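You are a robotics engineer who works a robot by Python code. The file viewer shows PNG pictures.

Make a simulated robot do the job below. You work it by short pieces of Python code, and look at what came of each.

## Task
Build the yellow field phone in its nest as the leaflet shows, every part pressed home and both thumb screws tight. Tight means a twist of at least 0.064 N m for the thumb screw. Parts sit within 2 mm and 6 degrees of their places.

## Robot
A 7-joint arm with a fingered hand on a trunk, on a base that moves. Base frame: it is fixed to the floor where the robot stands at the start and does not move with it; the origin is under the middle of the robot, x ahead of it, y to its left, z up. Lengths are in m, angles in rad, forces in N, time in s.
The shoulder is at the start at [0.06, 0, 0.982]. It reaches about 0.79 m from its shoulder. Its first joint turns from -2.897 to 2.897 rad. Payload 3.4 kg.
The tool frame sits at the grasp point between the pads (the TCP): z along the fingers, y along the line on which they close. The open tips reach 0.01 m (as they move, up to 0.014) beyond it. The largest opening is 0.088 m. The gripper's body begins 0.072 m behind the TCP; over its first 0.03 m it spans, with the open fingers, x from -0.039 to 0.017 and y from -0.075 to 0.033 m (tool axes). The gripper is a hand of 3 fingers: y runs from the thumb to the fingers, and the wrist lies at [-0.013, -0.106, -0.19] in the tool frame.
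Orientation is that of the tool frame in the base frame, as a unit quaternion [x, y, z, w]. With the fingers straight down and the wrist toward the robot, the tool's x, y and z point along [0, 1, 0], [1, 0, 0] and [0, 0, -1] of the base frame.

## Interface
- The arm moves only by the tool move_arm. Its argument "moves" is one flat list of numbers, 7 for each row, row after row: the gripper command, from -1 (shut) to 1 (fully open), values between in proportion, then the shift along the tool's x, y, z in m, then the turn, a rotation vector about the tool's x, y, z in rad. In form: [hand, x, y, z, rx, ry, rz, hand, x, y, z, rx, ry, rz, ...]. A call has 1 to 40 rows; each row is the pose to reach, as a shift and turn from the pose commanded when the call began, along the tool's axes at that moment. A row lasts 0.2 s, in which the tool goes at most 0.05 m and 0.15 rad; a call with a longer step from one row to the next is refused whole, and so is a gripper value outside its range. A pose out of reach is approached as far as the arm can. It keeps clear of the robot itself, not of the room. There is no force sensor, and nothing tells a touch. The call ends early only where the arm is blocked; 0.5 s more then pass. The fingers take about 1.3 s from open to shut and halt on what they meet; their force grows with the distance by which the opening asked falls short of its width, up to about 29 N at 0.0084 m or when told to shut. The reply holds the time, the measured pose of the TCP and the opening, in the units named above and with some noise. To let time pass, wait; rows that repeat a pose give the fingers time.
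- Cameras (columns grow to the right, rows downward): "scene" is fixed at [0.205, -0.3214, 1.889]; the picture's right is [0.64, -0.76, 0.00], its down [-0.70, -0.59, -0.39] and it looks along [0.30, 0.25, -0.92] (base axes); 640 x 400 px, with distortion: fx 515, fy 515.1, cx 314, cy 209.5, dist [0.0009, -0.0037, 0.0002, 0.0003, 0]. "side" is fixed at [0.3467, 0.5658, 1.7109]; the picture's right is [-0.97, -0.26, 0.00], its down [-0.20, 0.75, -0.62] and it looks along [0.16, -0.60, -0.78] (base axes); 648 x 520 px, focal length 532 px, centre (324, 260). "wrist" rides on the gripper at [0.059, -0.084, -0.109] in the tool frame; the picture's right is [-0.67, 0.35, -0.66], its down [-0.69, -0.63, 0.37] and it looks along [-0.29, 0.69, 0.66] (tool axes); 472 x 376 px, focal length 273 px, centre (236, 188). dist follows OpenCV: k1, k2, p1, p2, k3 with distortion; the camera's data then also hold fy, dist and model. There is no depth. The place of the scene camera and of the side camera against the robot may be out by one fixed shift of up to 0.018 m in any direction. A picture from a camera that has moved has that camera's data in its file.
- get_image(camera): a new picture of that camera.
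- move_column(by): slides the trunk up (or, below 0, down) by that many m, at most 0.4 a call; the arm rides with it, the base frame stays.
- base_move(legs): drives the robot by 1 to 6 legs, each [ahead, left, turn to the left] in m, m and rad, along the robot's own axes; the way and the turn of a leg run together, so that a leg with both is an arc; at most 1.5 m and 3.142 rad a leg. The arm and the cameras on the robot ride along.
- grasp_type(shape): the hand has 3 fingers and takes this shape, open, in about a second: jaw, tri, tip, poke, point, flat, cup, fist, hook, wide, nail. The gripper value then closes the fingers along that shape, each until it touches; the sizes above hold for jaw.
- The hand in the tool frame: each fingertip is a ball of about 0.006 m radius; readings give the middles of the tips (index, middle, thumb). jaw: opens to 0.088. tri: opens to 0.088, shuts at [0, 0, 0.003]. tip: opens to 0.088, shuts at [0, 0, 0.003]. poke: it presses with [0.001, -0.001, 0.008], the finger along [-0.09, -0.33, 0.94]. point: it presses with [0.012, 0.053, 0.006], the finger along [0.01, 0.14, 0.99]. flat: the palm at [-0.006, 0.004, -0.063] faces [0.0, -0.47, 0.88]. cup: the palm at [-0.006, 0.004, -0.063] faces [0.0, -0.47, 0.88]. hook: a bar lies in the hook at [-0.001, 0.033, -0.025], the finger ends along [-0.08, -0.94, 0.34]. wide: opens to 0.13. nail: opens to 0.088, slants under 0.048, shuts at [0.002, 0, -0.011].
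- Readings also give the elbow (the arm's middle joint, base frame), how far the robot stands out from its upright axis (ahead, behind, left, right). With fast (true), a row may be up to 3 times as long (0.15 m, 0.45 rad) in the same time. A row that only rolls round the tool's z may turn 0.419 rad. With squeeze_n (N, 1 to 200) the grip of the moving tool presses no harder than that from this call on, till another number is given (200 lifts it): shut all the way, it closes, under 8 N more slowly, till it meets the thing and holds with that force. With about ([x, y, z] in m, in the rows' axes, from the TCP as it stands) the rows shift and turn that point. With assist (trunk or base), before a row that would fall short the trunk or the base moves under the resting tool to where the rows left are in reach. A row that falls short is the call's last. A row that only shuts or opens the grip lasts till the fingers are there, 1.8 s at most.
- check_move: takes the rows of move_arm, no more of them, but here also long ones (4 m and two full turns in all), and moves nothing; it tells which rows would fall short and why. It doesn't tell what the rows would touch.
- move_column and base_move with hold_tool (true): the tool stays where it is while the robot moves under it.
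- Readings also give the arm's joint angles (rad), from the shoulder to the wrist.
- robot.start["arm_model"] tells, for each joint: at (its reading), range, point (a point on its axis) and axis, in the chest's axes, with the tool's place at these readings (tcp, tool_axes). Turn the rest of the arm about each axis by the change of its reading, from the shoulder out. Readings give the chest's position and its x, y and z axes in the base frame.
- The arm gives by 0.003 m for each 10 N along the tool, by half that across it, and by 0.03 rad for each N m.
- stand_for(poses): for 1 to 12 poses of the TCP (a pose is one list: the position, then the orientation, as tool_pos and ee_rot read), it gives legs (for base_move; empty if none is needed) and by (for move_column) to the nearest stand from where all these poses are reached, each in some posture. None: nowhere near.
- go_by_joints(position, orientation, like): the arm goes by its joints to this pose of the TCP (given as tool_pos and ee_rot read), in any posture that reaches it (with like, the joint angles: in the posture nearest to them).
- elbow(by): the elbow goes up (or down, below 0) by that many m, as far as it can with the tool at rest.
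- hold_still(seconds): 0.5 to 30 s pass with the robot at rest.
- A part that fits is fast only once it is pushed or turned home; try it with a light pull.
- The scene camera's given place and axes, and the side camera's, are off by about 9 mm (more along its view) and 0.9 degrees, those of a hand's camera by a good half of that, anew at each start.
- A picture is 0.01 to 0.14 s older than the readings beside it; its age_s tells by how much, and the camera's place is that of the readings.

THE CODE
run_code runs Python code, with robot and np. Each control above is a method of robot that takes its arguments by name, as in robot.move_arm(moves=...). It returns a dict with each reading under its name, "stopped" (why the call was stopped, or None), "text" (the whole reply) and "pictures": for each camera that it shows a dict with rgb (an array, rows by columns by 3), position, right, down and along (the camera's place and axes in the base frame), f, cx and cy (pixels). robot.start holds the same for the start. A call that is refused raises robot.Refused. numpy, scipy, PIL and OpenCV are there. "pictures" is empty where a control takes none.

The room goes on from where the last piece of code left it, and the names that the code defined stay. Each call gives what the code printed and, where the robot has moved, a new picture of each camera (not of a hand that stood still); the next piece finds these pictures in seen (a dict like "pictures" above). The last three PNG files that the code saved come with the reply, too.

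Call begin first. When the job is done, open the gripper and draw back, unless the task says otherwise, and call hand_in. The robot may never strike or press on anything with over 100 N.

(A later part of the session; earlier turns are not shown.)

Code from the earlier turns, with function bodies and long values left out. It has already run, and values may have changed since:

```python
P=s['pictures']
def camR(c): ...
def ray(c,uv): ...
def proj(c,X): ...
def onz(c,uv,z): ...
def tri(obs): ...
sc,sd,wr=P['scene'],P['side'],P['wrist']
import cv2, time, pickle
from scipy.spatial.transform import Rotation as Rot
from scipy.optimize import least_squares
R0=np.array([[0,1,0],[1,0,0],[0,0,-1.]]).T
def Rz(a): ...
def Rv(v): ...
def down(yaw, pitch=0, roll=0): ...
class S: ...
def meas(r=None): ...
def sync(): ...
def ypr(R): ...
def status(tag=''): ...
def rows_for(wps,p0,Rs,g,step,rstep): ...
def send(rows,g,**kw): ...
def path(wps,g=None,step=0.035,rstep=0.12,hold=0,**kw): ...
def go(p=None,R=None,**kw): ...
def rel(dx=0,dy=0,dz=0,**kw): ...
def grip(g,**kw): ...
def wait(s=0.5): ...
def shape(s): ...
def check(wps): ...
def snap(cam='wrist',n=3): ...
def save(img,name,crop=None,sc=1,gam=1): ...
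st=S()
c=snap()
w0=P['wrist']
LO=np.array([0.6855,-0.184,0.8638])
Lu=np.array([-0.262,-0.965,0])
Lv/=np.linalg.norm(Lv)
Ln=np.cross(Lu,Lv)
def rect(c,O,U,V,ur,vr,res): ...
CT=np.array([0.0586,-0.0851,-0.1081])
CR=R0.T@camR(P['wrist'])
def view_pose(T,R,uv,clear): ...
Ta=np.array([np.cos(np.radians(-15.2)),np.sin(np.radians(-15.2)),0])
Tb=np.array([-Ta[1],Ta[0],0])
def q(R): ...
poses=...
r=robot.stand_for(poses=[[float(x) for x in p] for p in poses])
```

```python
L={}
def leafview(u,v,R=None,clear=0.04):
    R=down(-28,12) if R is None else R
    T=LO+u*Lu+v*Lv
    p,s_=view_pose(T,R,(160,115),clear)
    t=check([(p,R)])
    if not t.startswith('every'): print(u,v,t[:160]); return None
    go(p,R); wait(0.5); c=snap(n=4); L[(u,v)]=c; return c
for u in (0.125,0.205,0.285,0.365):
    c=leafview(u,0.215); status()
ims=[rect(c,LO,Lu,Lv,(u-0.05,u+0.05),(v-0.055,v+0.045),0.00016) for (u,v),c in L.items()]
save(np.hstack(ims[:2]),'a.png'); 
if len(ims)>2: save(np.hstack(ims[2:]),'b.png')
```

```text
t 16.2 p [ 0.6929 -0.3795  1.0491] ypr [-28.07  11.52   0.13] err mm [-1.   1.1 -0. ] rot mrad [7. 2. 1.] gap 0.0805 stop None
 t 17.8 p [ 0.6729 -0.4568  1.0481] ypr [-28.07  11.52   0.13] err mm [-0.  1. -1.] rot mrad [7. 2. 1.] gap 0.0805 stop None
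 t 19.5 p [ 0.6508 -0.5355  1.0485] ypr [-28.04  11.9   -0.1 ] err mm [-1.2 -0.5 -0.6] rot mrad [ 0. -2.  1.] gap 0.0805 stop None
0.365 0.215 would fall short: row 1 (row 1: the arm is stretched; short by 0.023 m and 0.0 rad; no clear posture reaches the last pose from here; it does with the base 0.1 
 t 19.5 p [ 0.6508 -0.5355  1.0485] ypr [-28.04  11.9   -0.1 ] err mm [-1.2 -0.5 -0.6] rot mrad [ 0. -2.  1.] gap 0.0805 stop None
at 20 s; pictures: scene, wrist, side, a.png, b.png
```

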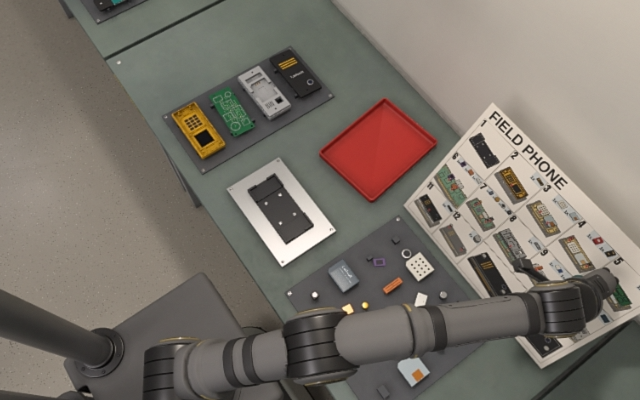

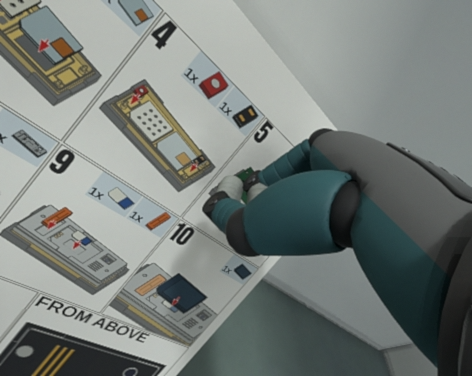

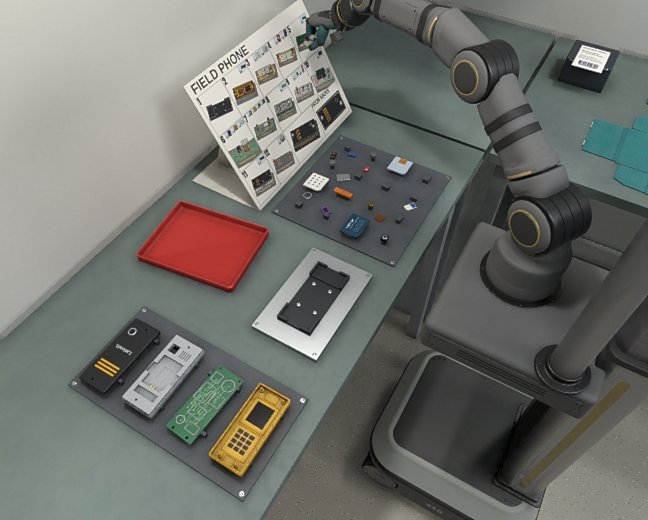

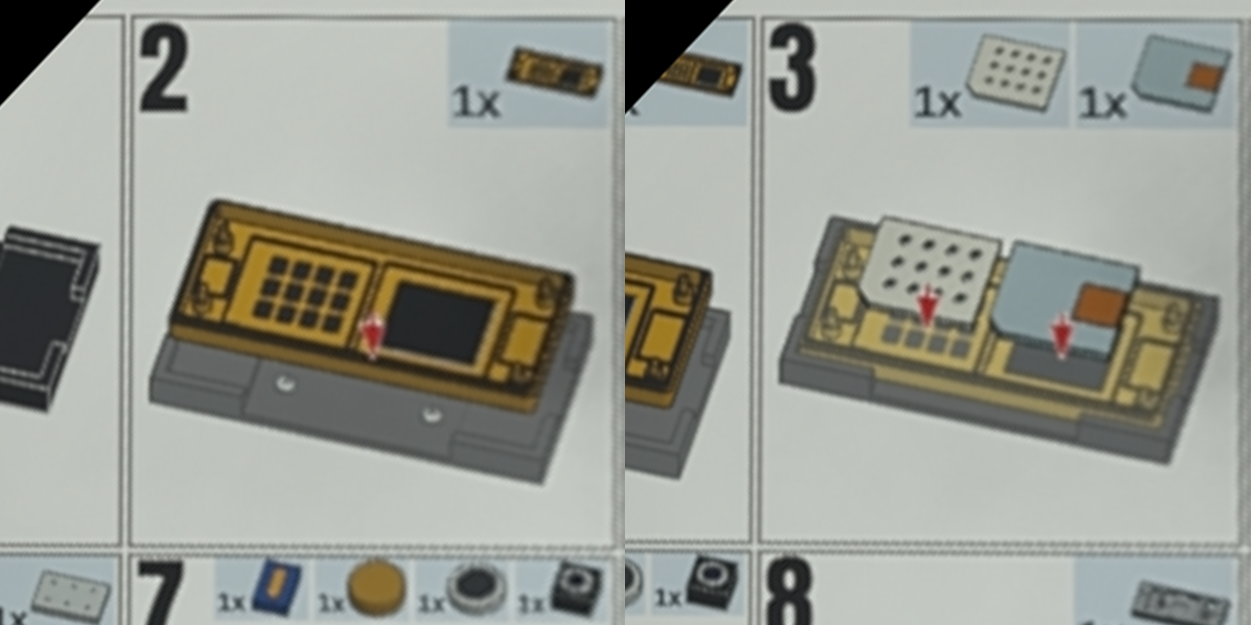

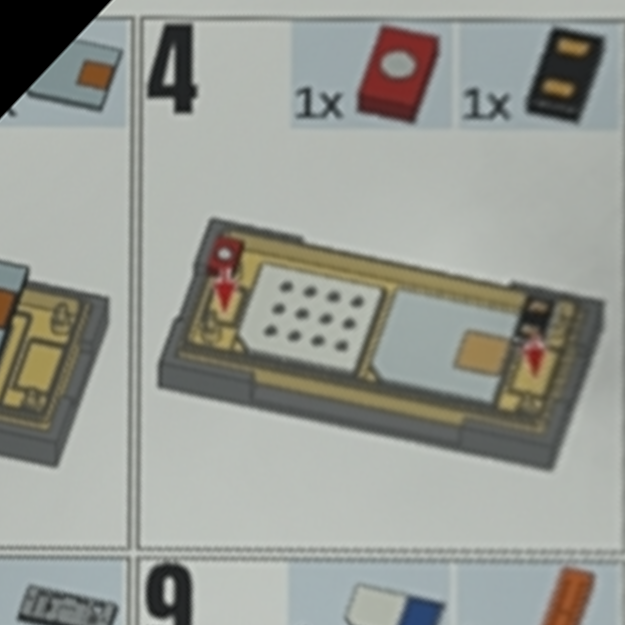

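```python
def cell(c,u,v,res=0.00016): return rect(c,LO,Lu,Lv,(u-0.05,u+0.05),(v-0.055,v+0.045),res)
c5=leafview(0.34,0.195,down(-35,18),0.05)
c10=leafview(0.35,0.13,down(-32,15),0.045)
c9=leafview(0.285,0.13); c8=leafview(0.205,0.13); c7=leafview(0.125,0.13); c6=leafview(0.045,0.13); status()
save(np.hstack([cell(c6,0.045,0.13,0.00014),cell(c7,0.125,0.13,0.00014)]),'a.png')
save(np.hstack([cell(c8,0.205,0.13,0.00014),cell(c9,0.285,0.13,0.00014)]),'b.png')
save(np.hstack([cell(c5,0.365,0.215,0.00014),cell(c10,0.365,0.13,0.00014)]),'c.png')
```

```text
t 29.2 p [ 0.6731 -0.2936  0.9747] ypr [-28.17  11.92   0.16] err mm [-1.1 -1.2 -0.6] rot mrad [-0.  2.  3.] gap 0.0805 stop None
at 29 s; pictures: scene, wrist, side, a.png, b.png, c.png
```

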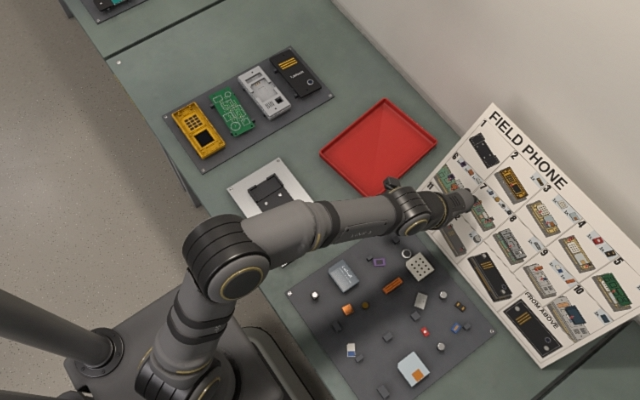

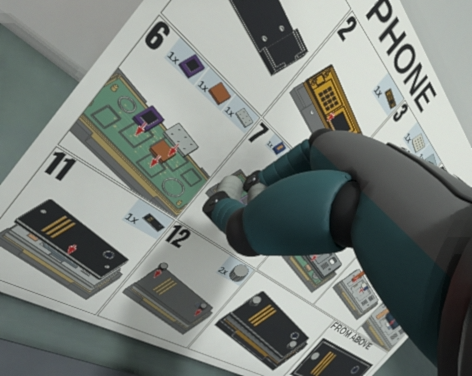

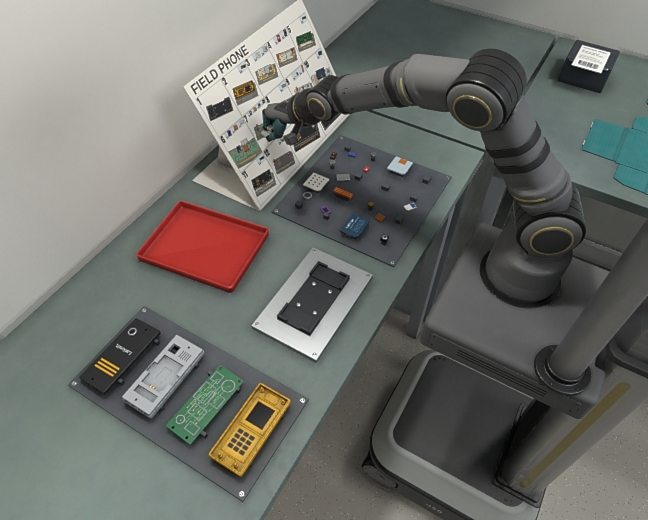

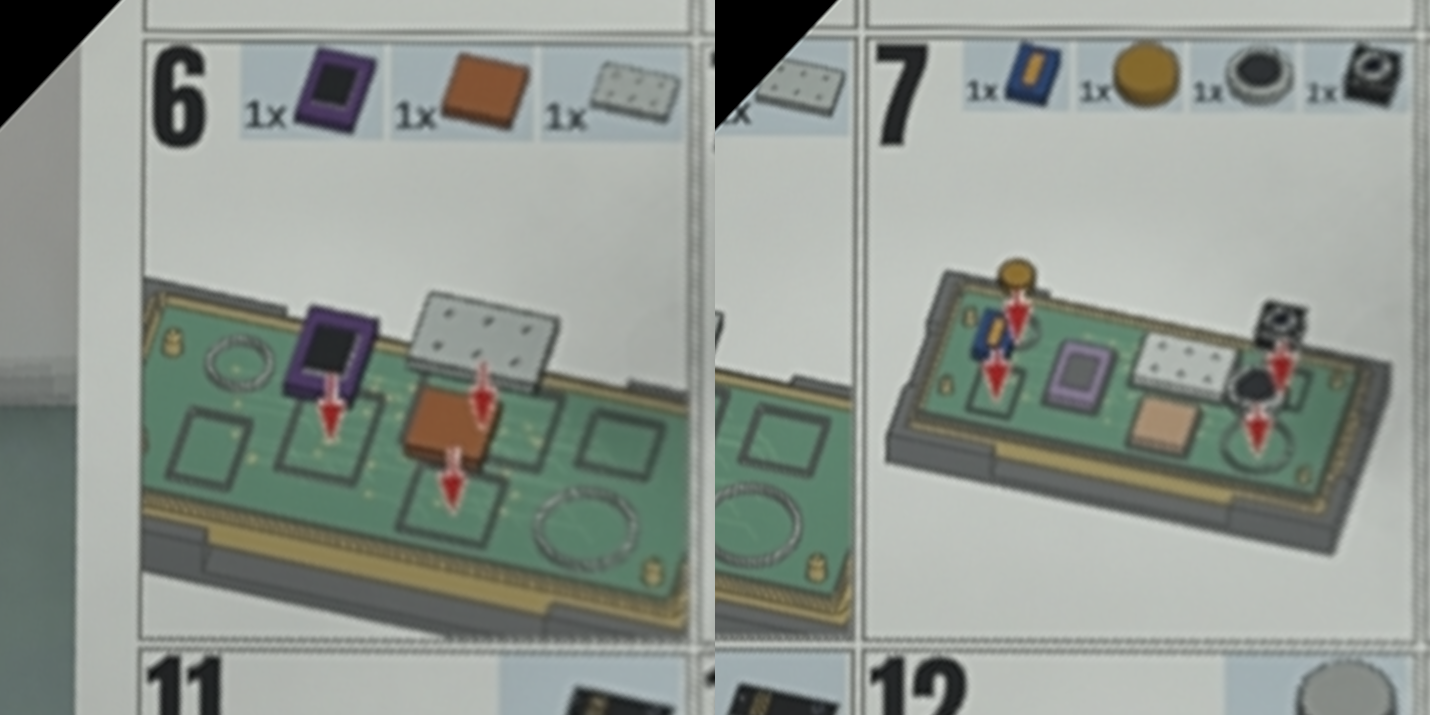

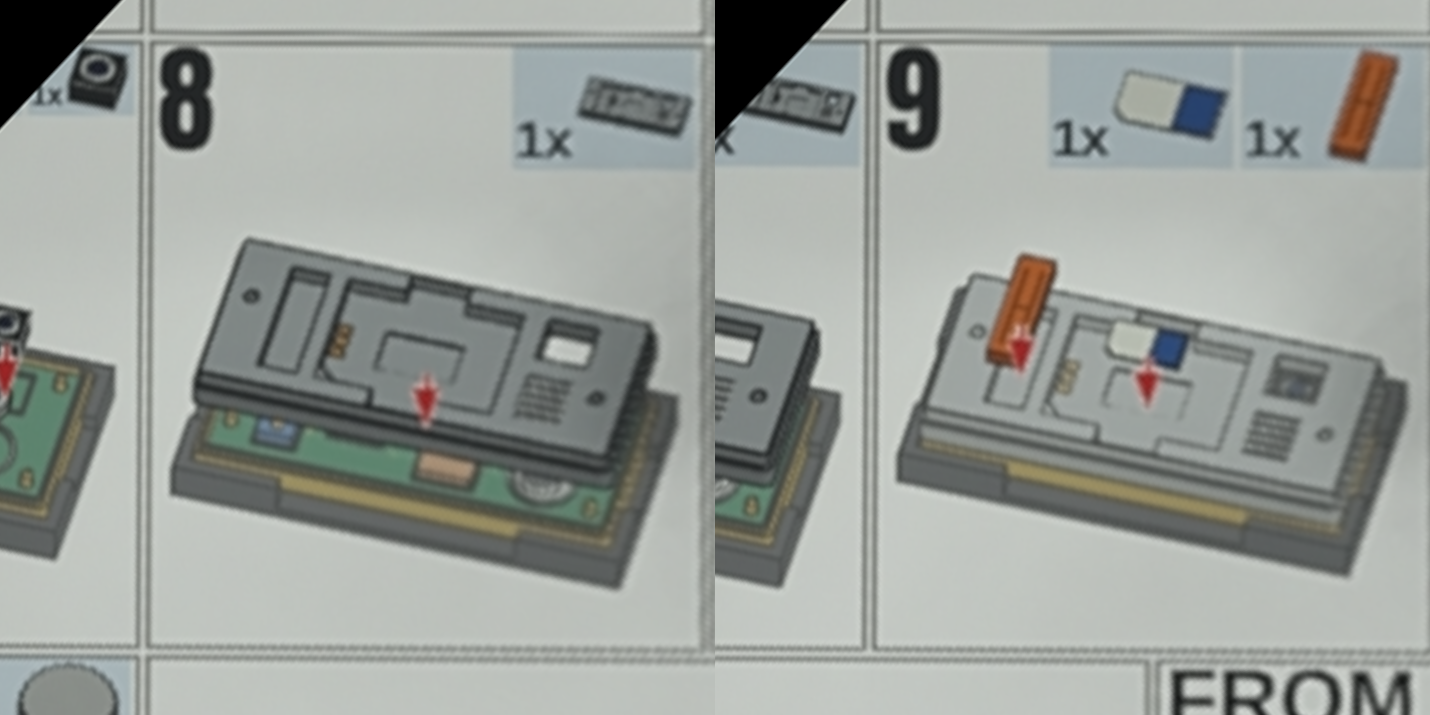

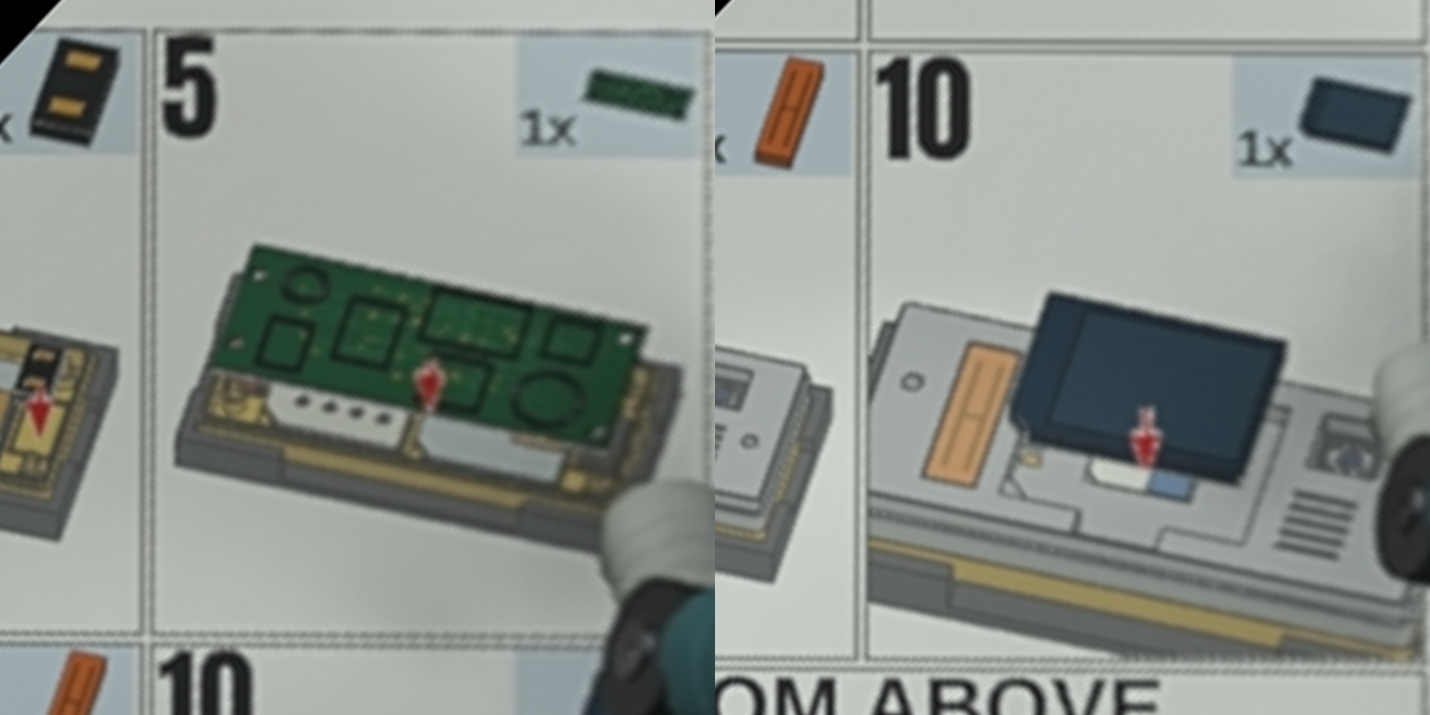

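```python
c1=leafview(0.045,0.21)
cb=leafview(0.09,0.085,down(-28,12),0.05)
cb2=leafview(0.29,0.085,down(-28,12),0.05)
save(cell(c1,0.045,0.215,0.00012),'a.png')
save(rect(cb,LO,Lu,Lv,(0,0.19),(-0.01,0.09),0.00014),'b.png')
save(rect(cb2,LO,Lu,Lv,(0.16,0.42),(-0.01,0.09),0.00018),'c.png')
go((0.50,-0.25,1.08),down(-15,5)); status()
```

```text
t 38.8 p [ 0.4994 -0.2489  1.0813] ypr [-15.14   5.2    0.2 ] err mm [-0.6  1.1  1.3] rot mrad [-4.  3.  3.] gap 0.0805 stop None
at 39 s; pictures: scene, wrist, side, a.png, b.png, c.png
```

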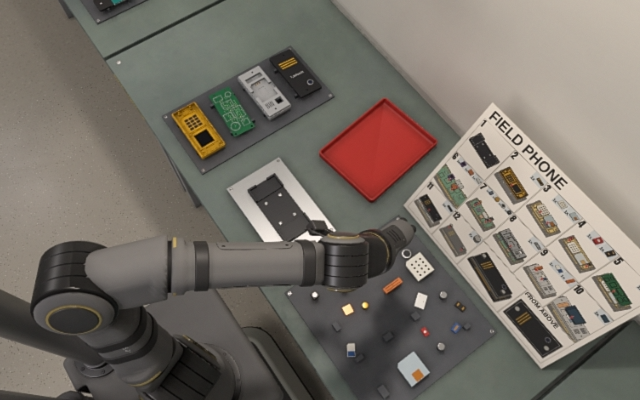

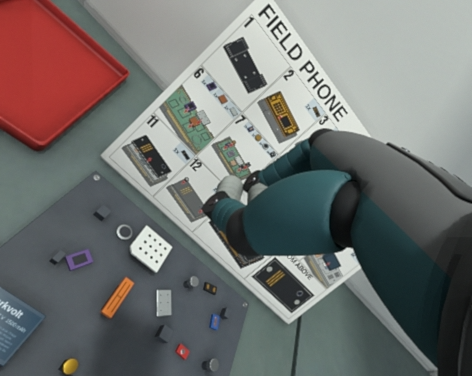

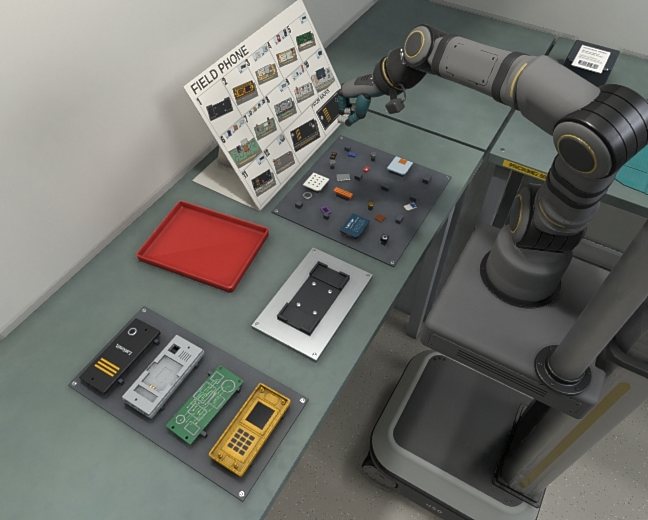

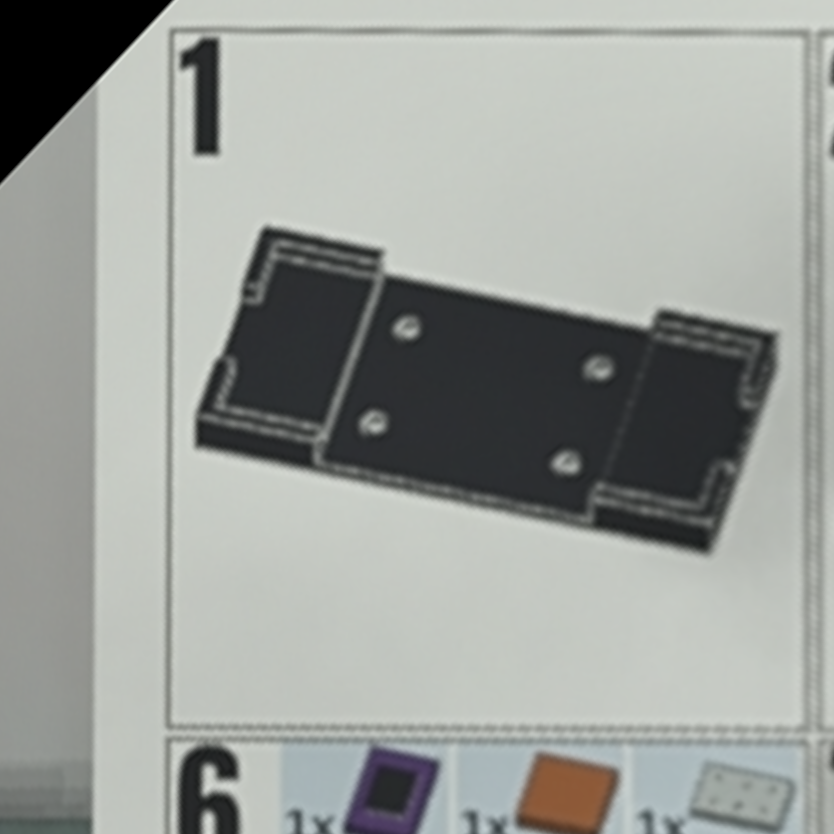

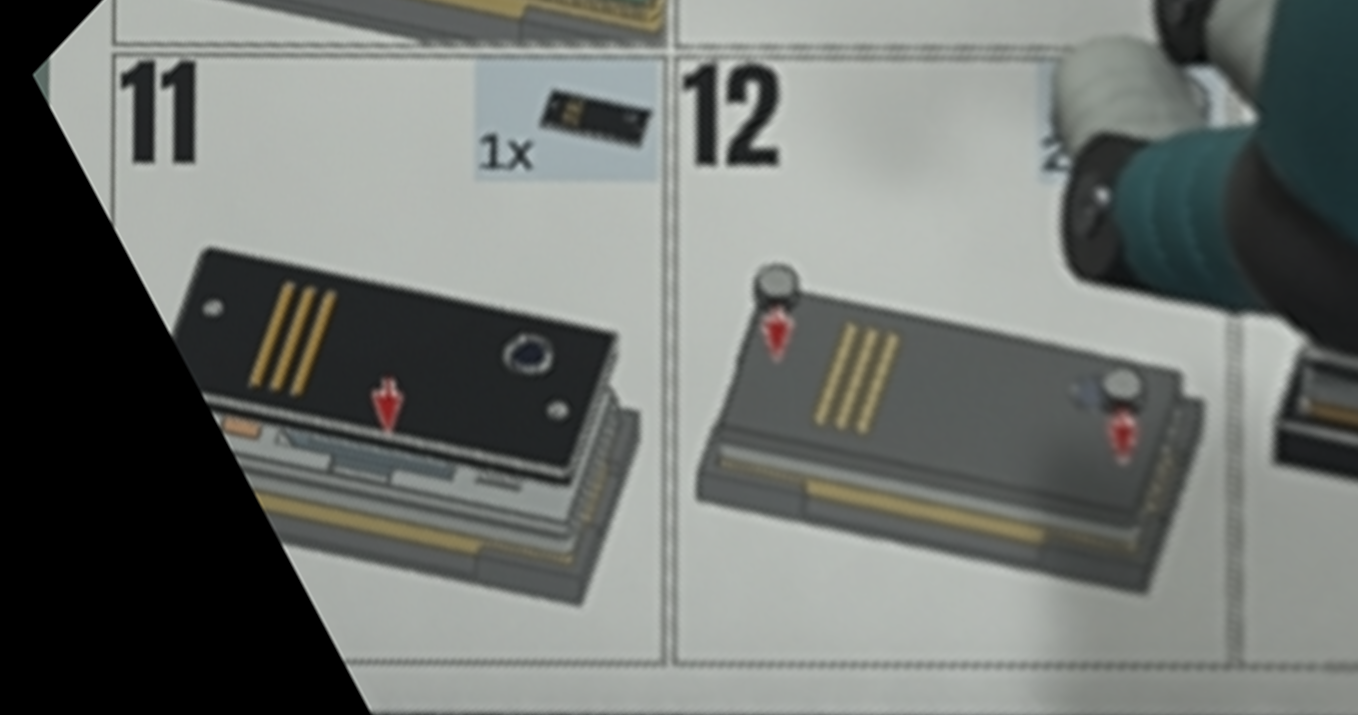

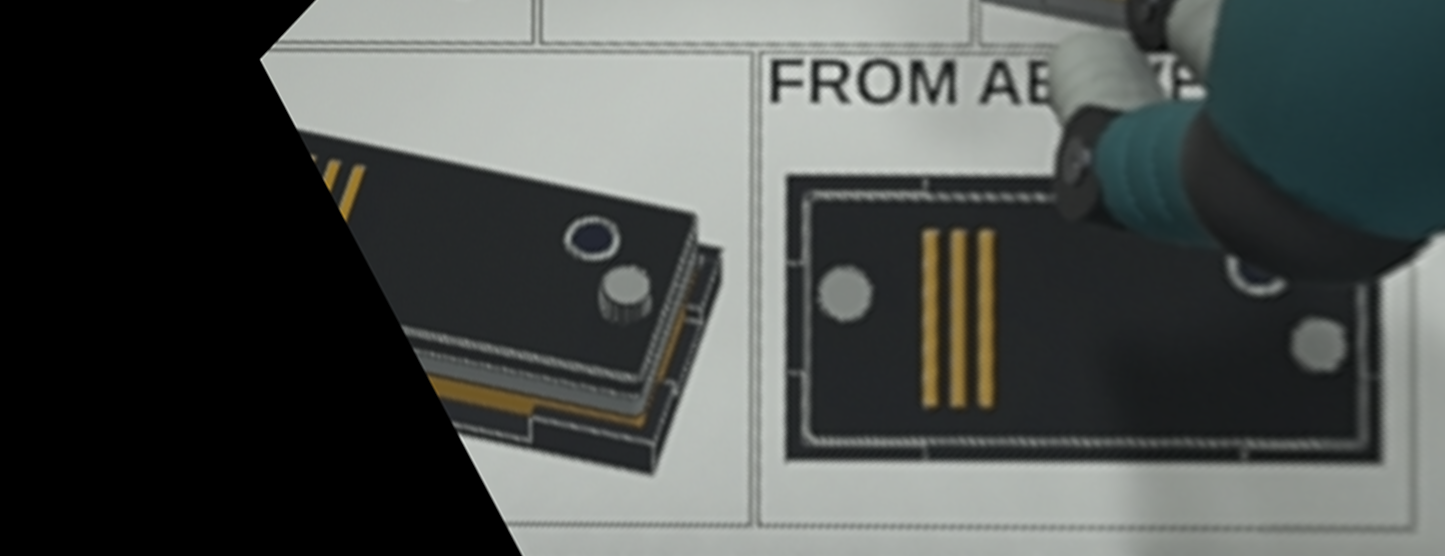

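```python
st.last=robot.base_move(legs=[[0.005,0.16,0]]); sync(); print(st.last['text'])
def W(a,b,z): return a*Ta+b*Tb+np.array([0,0,z])
def AB(X): X=np.asarray(X); return np.stack([X@Ta,X@Tb,X[...,2]],-1)
Y0=-15.2
for a,b,z,y in [(0.70,0.415,0.86,0),(0.70,0.415,0.95,0),(0.48,0.144,0.86,0),(0.48,0.144,0.86,90),(0.48,0.144,0.86,-90),(0.48,0.144,0.86,150),(0.48,0.144,0.86,-150),(0.64,-0.27,0.85,0),(0.64,-0.27,0.85,-90),(0.64,-0.27,0.85,45),(0.43,-0.1,0.85,0),(0.43,-0.1,0.85,90),(0.43,-0.1,0.85,-90)]:
    print(a,b,z,y,check([(W(a,b,z),down(Y0+y))]).split('\n')[0][:200])
```

```text
time_s: 40.3
tool_pos: [0.546, -0.0964, 1.0808]
ee_rot: [0.793, 0.607, 0.03, 0.035]
finger_gap: 0.0805
shape: fist
fingertips: [[0.0049, -0.0052, -0.0486], [-0.0079, -0.0062, -0.0481], [0.0172, 0.0147, -0.0155]]
joint angles: [1.206, -0.454, 0.836, 2.152, 0.864, 0.724, -0.798]
elbow: [0.192, 0.1298, 1.3074]
trunk travel left (down, up): [-0.535, 0.055]
robot x, y, heading: [0.1239, 0.0525, -0.262]
stands out: [0.477, 0.264, 0.273, 0.28]
chest position: [0.1221, 0.0515, 1.061]
chest axes: [[0.965, -0.2622, 0.0005], [0.2622, 0.965, 0.0004], [-0.0006, -0.0003, 1.0]]
0.7 0.415 0.86 0 every row is in reach
0.7 0.415 0.95 0 every row is in reach
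0.48 0.144 0.86 0 would fall short: row 1 (row 1: joint 4 at its end (1 is at the shoulder); short by 0.074 m and 0.035 rad; the last pose is in reach with the trunk moved by -0.1 m; with assist the robot looks for a p
0.48 0.144 0.86 90 every row is in reach
0.48 0.144 0.86 -90 every row is in reach
0.48 0.144 0.86 150 every row is in reach
0.48 0.144 0.86 -150 every row is in reach
0.64 -0.27 0.85 0 every row is in reach
0.64 -0.27 0.85 -90 every row is in reach
0.64 -0.27 0.85 45 would fall short: row 1 (row 1: the arm is stretched; short by 0.023 m and 0.052 rad; no clear posture reaches the last pose from here; it does with the base 0.1 m ahead and 0.0 to the left; it does w
0.43 -0.1 0.85 0 every row is in reach
0.43 -0.1 0.85 90 every row is in reach
0.43 -0.1 0.85 -90 every row is in reach
at 40 s; pictures: scene, wrist, side
```

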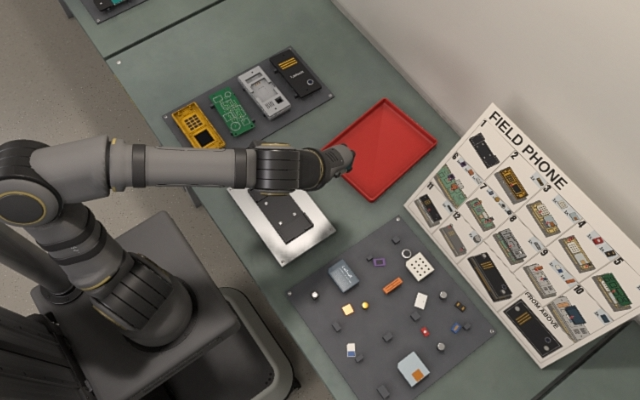

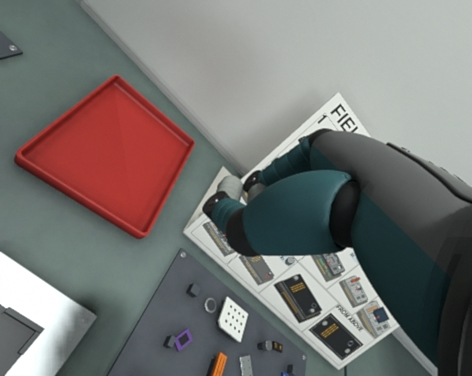

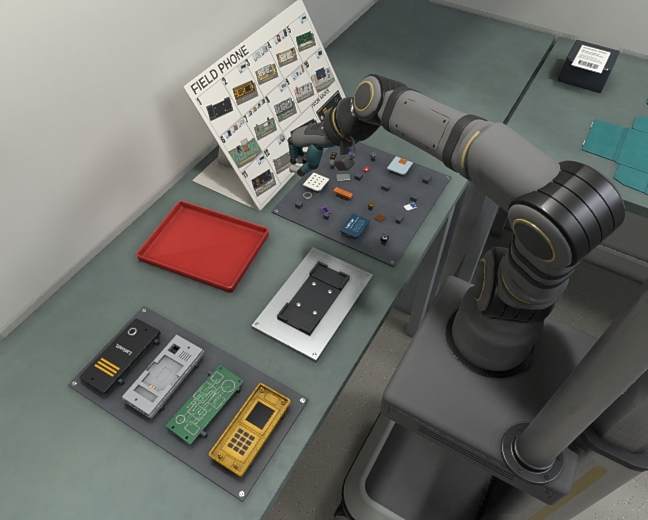

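```python
lib2=r'''
def W(a,b,z): return a*Ta+b*Tb+np.array([0,0,z])
def AB(X): X=np.asarray(X); return np.stack([X@Ta,X@Tb,X[...,2]],-1)
def dn(y,pitch=0,roll=0): return down(Y0+y,pitch,roll)
def lookpose(T,R,uv,dist):
    d=R@CR@np.array([(uv[0]-236)/272.6,(uv[1]-188)/272.6,1]); d/=np.linalg.norm(d)
    return T-d*dist-R@CT
def ok(wps):
    t=check(wps)
    if not t.startswith('every'): print('  no:',t.split('\n')[0][:220]); return False
    return True
def look(T,R,uv=(150,150),dist=0.2,zmin=0.915,n=3):
    p=lookpose(T,R,uv,dist)
    while p[2]<zmin: dist+=0.005; p=lookpose(T,R,uv,dist)
    if not ok([(p,R)]): return None
    r=go(p,R)
    if r['stopped']: return None
    wait(0.5); c=snap(n=n); print('shot',c['id'],'abz',AB(p),'dist',round(dist,3),'elbow',AB(np.array(st.last['elbow'])),'q',st.last['joint angles']); return c
'''
open('lib2.py','w').write(lib2); exec(lib2)
go(W(0.55,0.35,1.03),dn(0)); status()
T=W(0.52,0.415,0.865)
A=[]
for y,pt,ro in [(0,0,0),(0,-20,0),(45,0,0),(90,-10,0),(45,-20,0),(-40,0,0),(-80,-10,0)]:
    c=look(T,dn(y,pt,ro),(150,150),0.22,zmin=0.93)
    if c: A.append(c)
def tile(cs,name,cols=3,sc=1):
    ims=[c['rgb'] if isinstance(c,dict) else c for c in cs]
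    while len(ims)%cols: ims.append(np.zeros_like(ims[0]))
    save(np.vstack([np.hstack(ims[i:i+cols]) for i in range(0,len(ims),cols)]),name,sc=sc)
tile(A,'a.png')
```

```text
t 42.6 p [0.6228 0.1937 1.0303] ypr [-15.53  -0.03  -0.41] err mm [0.3 0.1 0.3] rot mrad [ 0. -7.  6.] gap 0.0805 stop None
shot 13 abz [0.462  0.352  0.9305] dist 0.225 elbow [0.1292 0.2069 1.2867] q [1.044, -0.487, 1.85, 2.176, -0.112, 0.414, 1.037]
shot 14 abz [0.4895 0.3521 0.9416] dist 0.22 elbow [0.2064 0.2086 1.2887] q [1.684, -0.44, 2.278, 1.843, 0.208, 0.777, 0.55]
shot 15 abz [0.5235 0.3294 0.9305] dist 0.225 elbow [0.2254 0.1543 1.3095] q [2.04, -0.258, 2.508, 2.115, 1.072, 0.351, -1.194]
shot 16 abz [0.5829 0.3717 0.9352] dist 0.22 elbow [0.2959 0.2523 1.2128] q [2.096, -0.887, 2.215, 1.342, 1.204, 1.257, -1.635]
shot 17 abz [0.5429 0.349  0.9416] dist 0.22 elbow [0.2277 0.2788 1.2234] q [1.712, -0.86, 1.908, 1.63, 1.068, 1.07, -0.831]
  no: would fall short: row 1 (row 1: the arm would meet the robot's body; short by 0.032 m and 0.401 rad; another posture of the arm reaches the last pose; with assist the robot looks for a place from which the rows are in re
shot 18 abz [0.4505 0.4467 0.9352] dist 0.22 elbow [0.1708 0.3285 1.1453] q [1.471, -1.218, 1.787, 1.189, 0.723, 1.679, 1.916]
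at 60 s; pictures: scene, wrist, side, a.png
```

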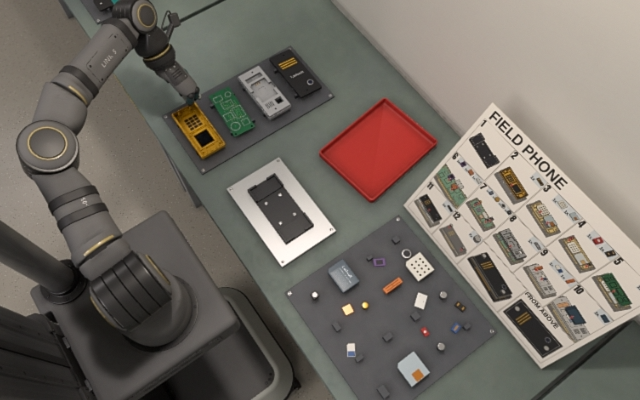

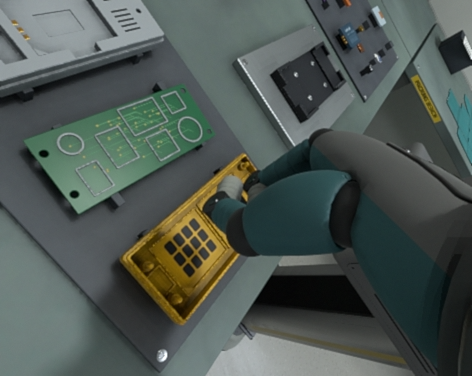

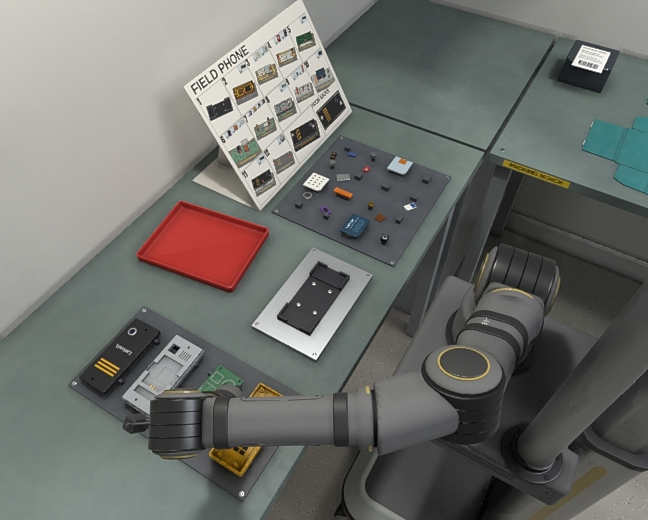

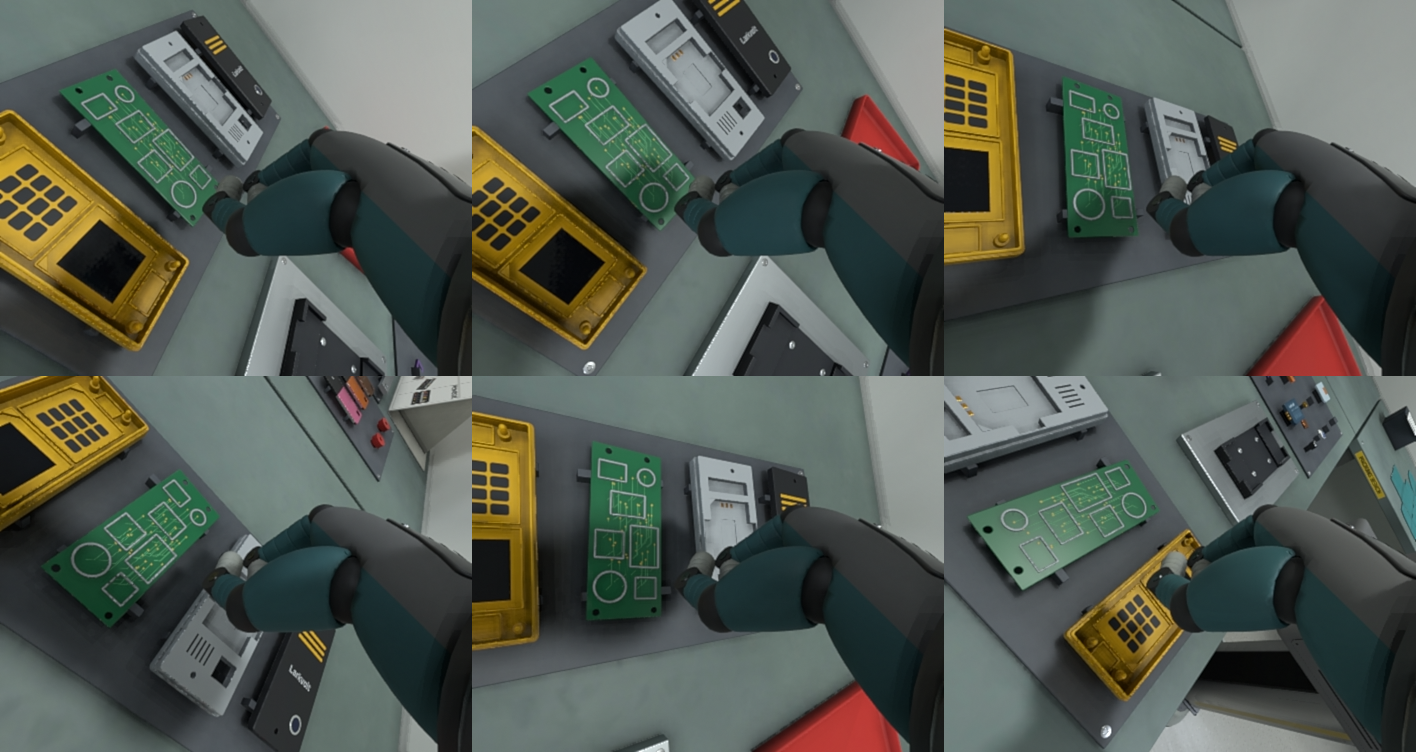

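```python
for y,pt,ro,uv,d in [(-70,-20,0,(110,240),0.2),(-70,-10,0,(260,70),0.22),(20,-25,10,(90,230),0.17),(20,-25,-15,(280,70),0.22),(70,-25,0,(110,100),0.19),(120,-15,0,(120,200),0.2),(30,-35,0,(130,150),0.16)]:
    c=look(T,dn(y,pt,ro),uv,d,zmin=0.925)
    if c: A.append(c)
def top(c,ar,br,z,res=0.0002):
    # picture: right = -b, up = +a (as the robot sees the table)
    return rect(c,np.array([0,0,z]),-Tb,Ta,(-br[1],-br[0]),ar,res)
tile([top(c,(0.47,0.57),(0.33,0.50),0.858,0.0004) for c in A],'a.png')
```

```text
shot 19 abz [0.4955 0.3671 0.9333] dist 0.2 elbow [0.1763 0.3082 1.1891] q [1.471, -1.035, 1.78, 1.595, 0.724, 1.346, 1.471]
  no: would fall short: row 1 (row 1: the arm is stretched; short by 0.047 m and 0.035 rad; no clear posture reaches the last pose from here; it does with the base 0.071 m ahead and 0.071 to the left; it does with the tool tur
shot 20 abz [0.5813 0.3667 0.9261] dist 0.205 elbow [0.2823 0.2545 1.2154] q [2.037, -0.853, 2.229, 1.388, 0.89, 1.059, -0.202]
shot 21 abz [0.3978 0.3298 0.9266] dist 0.26 elbow [0.1348 0.2127 1.288 ] q [1.101, -0.483, 1.888, 2.063, 0.23, 0.831, 0.215]
shot 22 abz [0.6084 0.3557 0.9282] dist 0.21 elbow [0.3154 0.2586 1.1813] q [2.161, -1.005, 2.225, 1.08, 0.941, 1.271, -1.08]
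shot 23 abz [0.562  0.4479 0.9329] dist 0.2 elbow [0.3185 0.2729 1.1573] q [2.142, -1.129, 2.231, 0.824, 1.18, 1.524, -1.751]
shot 24 abz [0.5569 0.3537 0.9271] dist 0.2 elbow [0.2733 0.2963 1.1658] q [1.911, -1.131, 1.878, 1.243, 1.068, 1.421, -0.438]
at 78 s; pictures: scene, wrist, side, a.png
```

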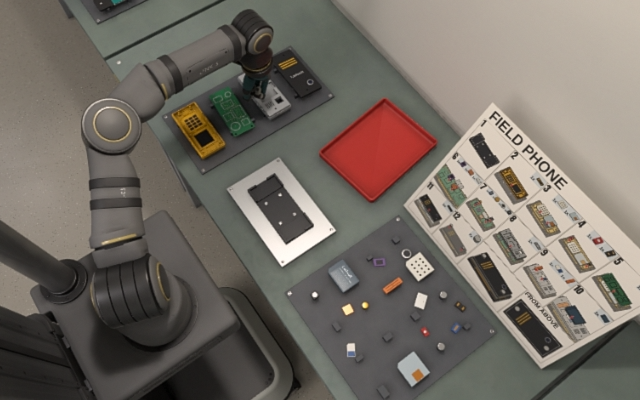

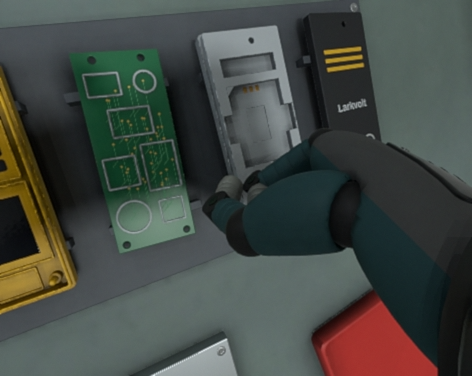

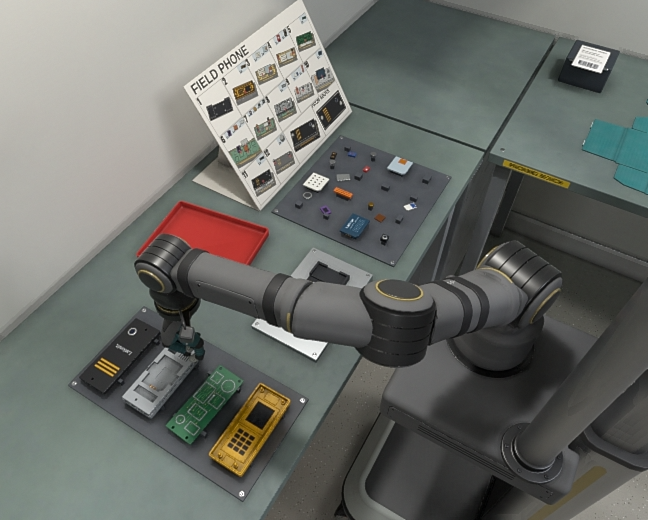

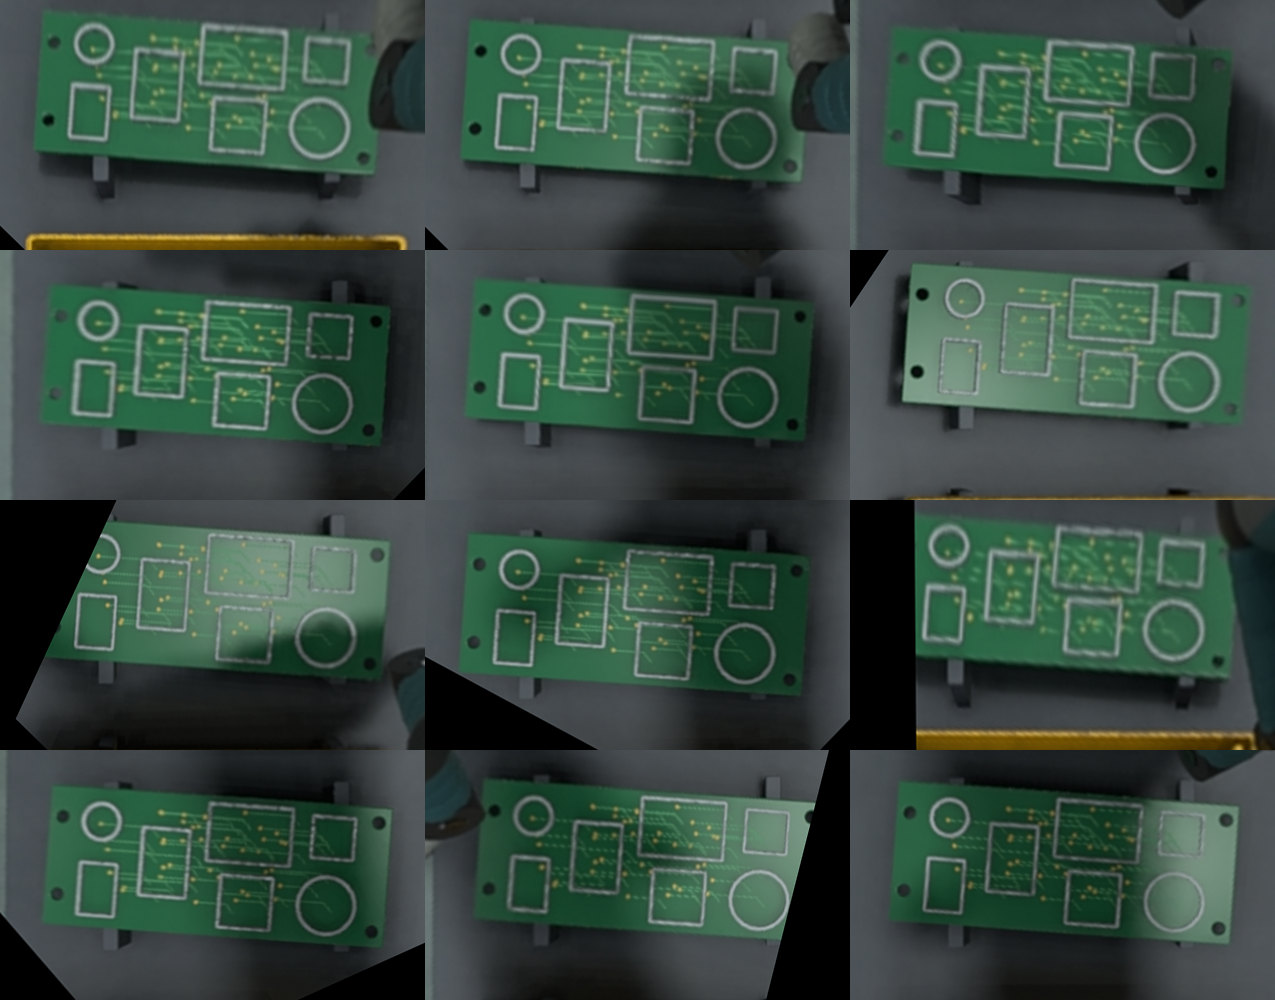

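```python
lib3=r'''
def fixc(c,x=None):
    if c.get('cam','wrist')!='wrist': return c
    x=st.cal if x is None else x
    d=dict(c); R=camR(c)
    d['position']=np.array(c['position'])+R@x[:3]
    R2=R@Rv(x[3:6]); d['right'],d['down'],d['along']=R2.T
    d['f']=c['f']*(1+x[6]); return d
def top(c,ar,br,z,res=0.0002):
    return rect(fixc(c),np.array([0,0,z]),-Tb,Ta,(-br[1],-br[0]),ar,res)
def patch(c,X,h,res):
    a,b,z=AB(X); n=int(round(h/res)); g=np.arange(-n,n+1)*res
    Xs=X+g[None,:,None]*(-Tb)+(-g)[:,None,None]*Ta
    uv=proj(fixc(c),Xs).astype(np.float32)
    return cv2.remap(c['rgb'].astype(np.float32),uv[...,0]-0.5,uv[...,1]-0.5,cv2.INTER_CUBIC)
def bp(im,s1=1.5,s2=8,ch=None):
    g=im.mean(2) if ch is None else im[...,ch]
    return cv2.GaussianBlur(g,(0,0),s1)-cv2.GaussianBlur(g,(0,0),s2)
def peak(m):
    _,mx,_,(x,y)=cv2.minMaxLoc(m)
    if not(0<x<m.shape[1]-1 and 0<y<m.shape[0]-1): return 0,0,0
    dx=0.5*(m[y,x-1]-m[y,x+1])/(m[y,x-1]-2*m[y,x]+m[y,x+1]); dy=0.5*(m[y-1,x]-m[y+1,x])/(m[y-1,x]-2*m[y,x]+m[y+1,x])
    return mx,x+dx-(m.shape[1]-1)/2,y+dy-(m.shape[0]-1)/2
def match(tpl,c,X,h,srch,res,ch=None):
    im=bp(patch(c,X,h+srch,res),ch=ch)
    mx,dx,dy=peak(cv2.matchTemplate(im,tpl,cv2.TM_CCOEFF_NORMED))
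    X2=X-Tb*dx*res-Ta*dy*res
    return mx,proj(fixc(c),X2),X2
def tile(cs,name,cols=3,sc=1,gam=1):
    ims=[c['rgb'] if isinstance(c,dict) else c for c in cs]
    h=max(i.shape[0] for i in ims); w=max(i.shape[1] for i in ims)
    ims=[np.pad(i,((0,h-i.shape[0]),(0,w-i.shape[1]),(0,0))) for i in ims]
    while len(ims)%cols: ims.append(np.zeros_like(ims[0]))
    save(np.vstack([np.hstack(ims[i:i+cols]) for i in range(0,len(ims),cols)]),name,sc=sc,gam=gam)
'''
open('lib3.py','w').write(lib3); exec(lib3)
st.cal=np.zeros(7)
ref=A[4]
px=[(524,314),(519,382),(586,354),(672,327),(666,395),(755,330),(748,397)]
Xs=[W(0.57-(y-250)*0.0004,0.50-(x-425)*0.0004,0.858) for x,y in px]
hs=[0.011,0.013,0.016,0.019,0.014,0.012,0.014]
for it in range(4):
    obs=[]
    for j,X in enumerate(Xs):
        tpl=bp(patch(ref,X,hs[j],0.0002),ch=0)
        for i,c in enumerate(A):
            mx,uv,X2=match(tpl,c,X,hs[j],0.012 if it==0 else 0.003,0.0002,ch=0)
            if mx>0.6 and 12<uv[0]<460 and 12<uv[1]<364: obs.append((i,j,uv))
    def res(v):
        x=np.r_[v[:6],0]; X=v[6:].reshape(-1,3); cs=[fixc(c,x) for c in A]
        return np.concatenate([proj(cs[i],X[j])-uv for i,j,uv in obs])
    o=least_squares(res,np.r_[st.cal[:6],np.ravel(Xs)],loss='soft_l1',f_scale=0.5,x_scale=0.001)
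    st.cal=np.r_[o.x[:6],0]; Xs=list(o.x[6:].reshape(-1,3))
    print(len(obs),'rms',np.sqrt(np.mean(o.fun**2)),st.cal)
print(AB(np.array(Xs)))
rr=o.fun.reshape(-1,2)
for i in range(len(A)):
    m=[k for k,ob in enumerate(obs) if ob[0]==i]; print(i,len(m),rr[m].mean(0).round(2),rr[m].std(0).round(2))
J=o.jac; print(np.sqrt(np.diag(np.linalg.inv(J.T@J)))[:9]*0.3*1000)
```

```text
79 rms 0.6216225632161154 [ 0.0024 -0.0015 -0.0006 -0.0117  0.0095 -0.0044  0.    ]
79 rms 0.6223016504000316 [ 0.0023 -0.0015 -0.0006 -0.0116  0.0097 -0.0044  0.    ]
79 rms 0.6227278054342974 [ 0.0023 -0.0015 -0.0006 -0.0114  0.0098 -0.0043  0.    ]
79 rms 0.6247419037291019 [ 0.0024 -0.0013 -0.0006 -0.0108  0.0097 -0.0039  0.    ]
[[0.5453 0.4581 0.8682]
 [0.519  0.4607 0.8675]
 [0.53   0.4343 0.8678]
 [0.5402 0.4006 0.868 ]
 [0.514  0.4027 0.8681]
 [0.5385 0.3681 0.8684]
 [0.5129 0.3708 0.8686]]
0 7 [0.32 0.61] [0.16 0.12]
1 7 [-0.55  0.38] [0.16 0.05]
2 7 [ 1.64 -0.4 ] [0.16 0.04]
3 7 [0.33 0.41] [0.05 0.06]
4 7 [-0.13 -0.83] [0.07 0.2 ]
5 6 [-1.08  0.02] [0.4  0.28]
6 5 [-0.05  0.  ] [0.18 0.2 ]
7 7 [1.07 0.23] [0.2  0.11]
8 6 [-0.12  0.11] [0.2  0.03]
9 7 [ 0.11 -0.76] [0.14 0.15]
10 7 [-0.69 -0.21] [0.27 0.11]
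11 6 [-0.24  0.12] [0.04 0.19]
[0.4446 0.5052 0.2696 2.1861 1.9757 1.3244 0.1524 0.1225 0.3603]
at 78 s; pictures: none, as the robot has not moved
```

```python
for c in A:
    R=Rot.from_quat(c['tq']).as_matrix()
    print(c['id'],(R.T@(c['position']-c['tp'])*1000).round(2),(Rot.from_matrix((R@CR).T@camR(c)).as_rotvec()*1000).round(1), c['f'], c['age_s'])
def res(v):
    x=np.r_[v[:6],v[6]]; X=v[10:].reshape(-1,3); cs=[fixc(c,x) for c in A]
    out=[]
    for i,j,uv in obs:
        p=(proj(cs[i],X[j])-[236,188])/272.6
        p=p*(1+v[7]*(p@p))*272.6+[236+v[8]*100,188+v[9]*100]
        out.append(p-uv)
    return np.concatenate(out)
o=least_squares(res,np.r_[st.cal[:6],0,0,0,0,np.ravel(Xs)],x_scale=0.001)
print(np.sqrt(np.mean(o.fun**2)),o.x[:13])
rr=o.fun.reshape(-1,2)
for i in range(len(A)):
    m=[k for k,ob in enumerate(obs) if ob[0]==i]; print(i,len(m),rr[m].mean(0).round(2),rr[m].std(0).round(2))
```

```text
13 [  59.9   -84.95 -109.99] [ 1.7 -2.1  1.1] 272.6 0.039
14 [  59.02  -84.22 -110.02] [ 2.3  1.  -0.1] 272.6 0.025
15 [  60.63  -85.68 -108.54] [ 1.8 -1.2 -2. ] 272.6 0.019
16 [  59.52  -83.79 -107.94] [ 3.7  1.8 -2.3] 272.6 0.031
17 [  59.13  -83.64 -107.58] [ 0.4  0.3 -1.5] 272.6 0.026
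18 [  58.36  -83.57 -109.16] [-0.7 -0.8 -0.1] 272.6 0.049
19 [  59.79  -82.84 -109.95] [ 1.4 -1.5 -3.1] 272.6 0.045
20 [  58.75  -84.58 -107.82] [ 1.2 -0.6 -2.1] 272.6 0.019
21 [  58.92  -84.33 -109.48] [ 1.5 -3.3  0. ] 272.6 0.04
22 [  58.6   -83.32 -108.24] [-0.  -0.7  0.8] 272.6 0.041
23 [  59.19  -84.36 -110.  ] [ 1.3 -0.4 -0.5] 272.6 0.018
24 [  58.09  -82.99 -108.43] [-1.5 -1.7  0.2] 272.6 0.027
0.57853038112073 [ 0.0033  0.     -0.0134  0.0076  0.0213 -0.0012  0.0596  0.0154  0.0496 -0.0365  0.6462  0.2991  0.8685]
0 7 [0.15 0.68] [0.11 0.22]
1 7 [-0.65  0.5 ] [0.14 0.04]
2 7 [ 1.39 -0.48] [0.19 0.24]
3 7 [0.21 0.23] [0.05 0.16]
4 7 [-0.32 -0.81] [0.09 0.24]
5 6 [-0.97  0.08] [0.18 0.26]
6 5 [-0.04  0.06] [0.29 0.14]
7 7 [0.66 0.4 ] [0.11 0.08]
8 6 [-0.1   0.04] [0.11 0.15]
9 7 [ 0.26 -0.53] [0.06 0.05]
10 7 [-0.73 -0.53] [0.22 0.13]
11 6 [-0.02  0.45] [0.17 0.22]
at 78 s; pictures: none, as the robot has not moved
```

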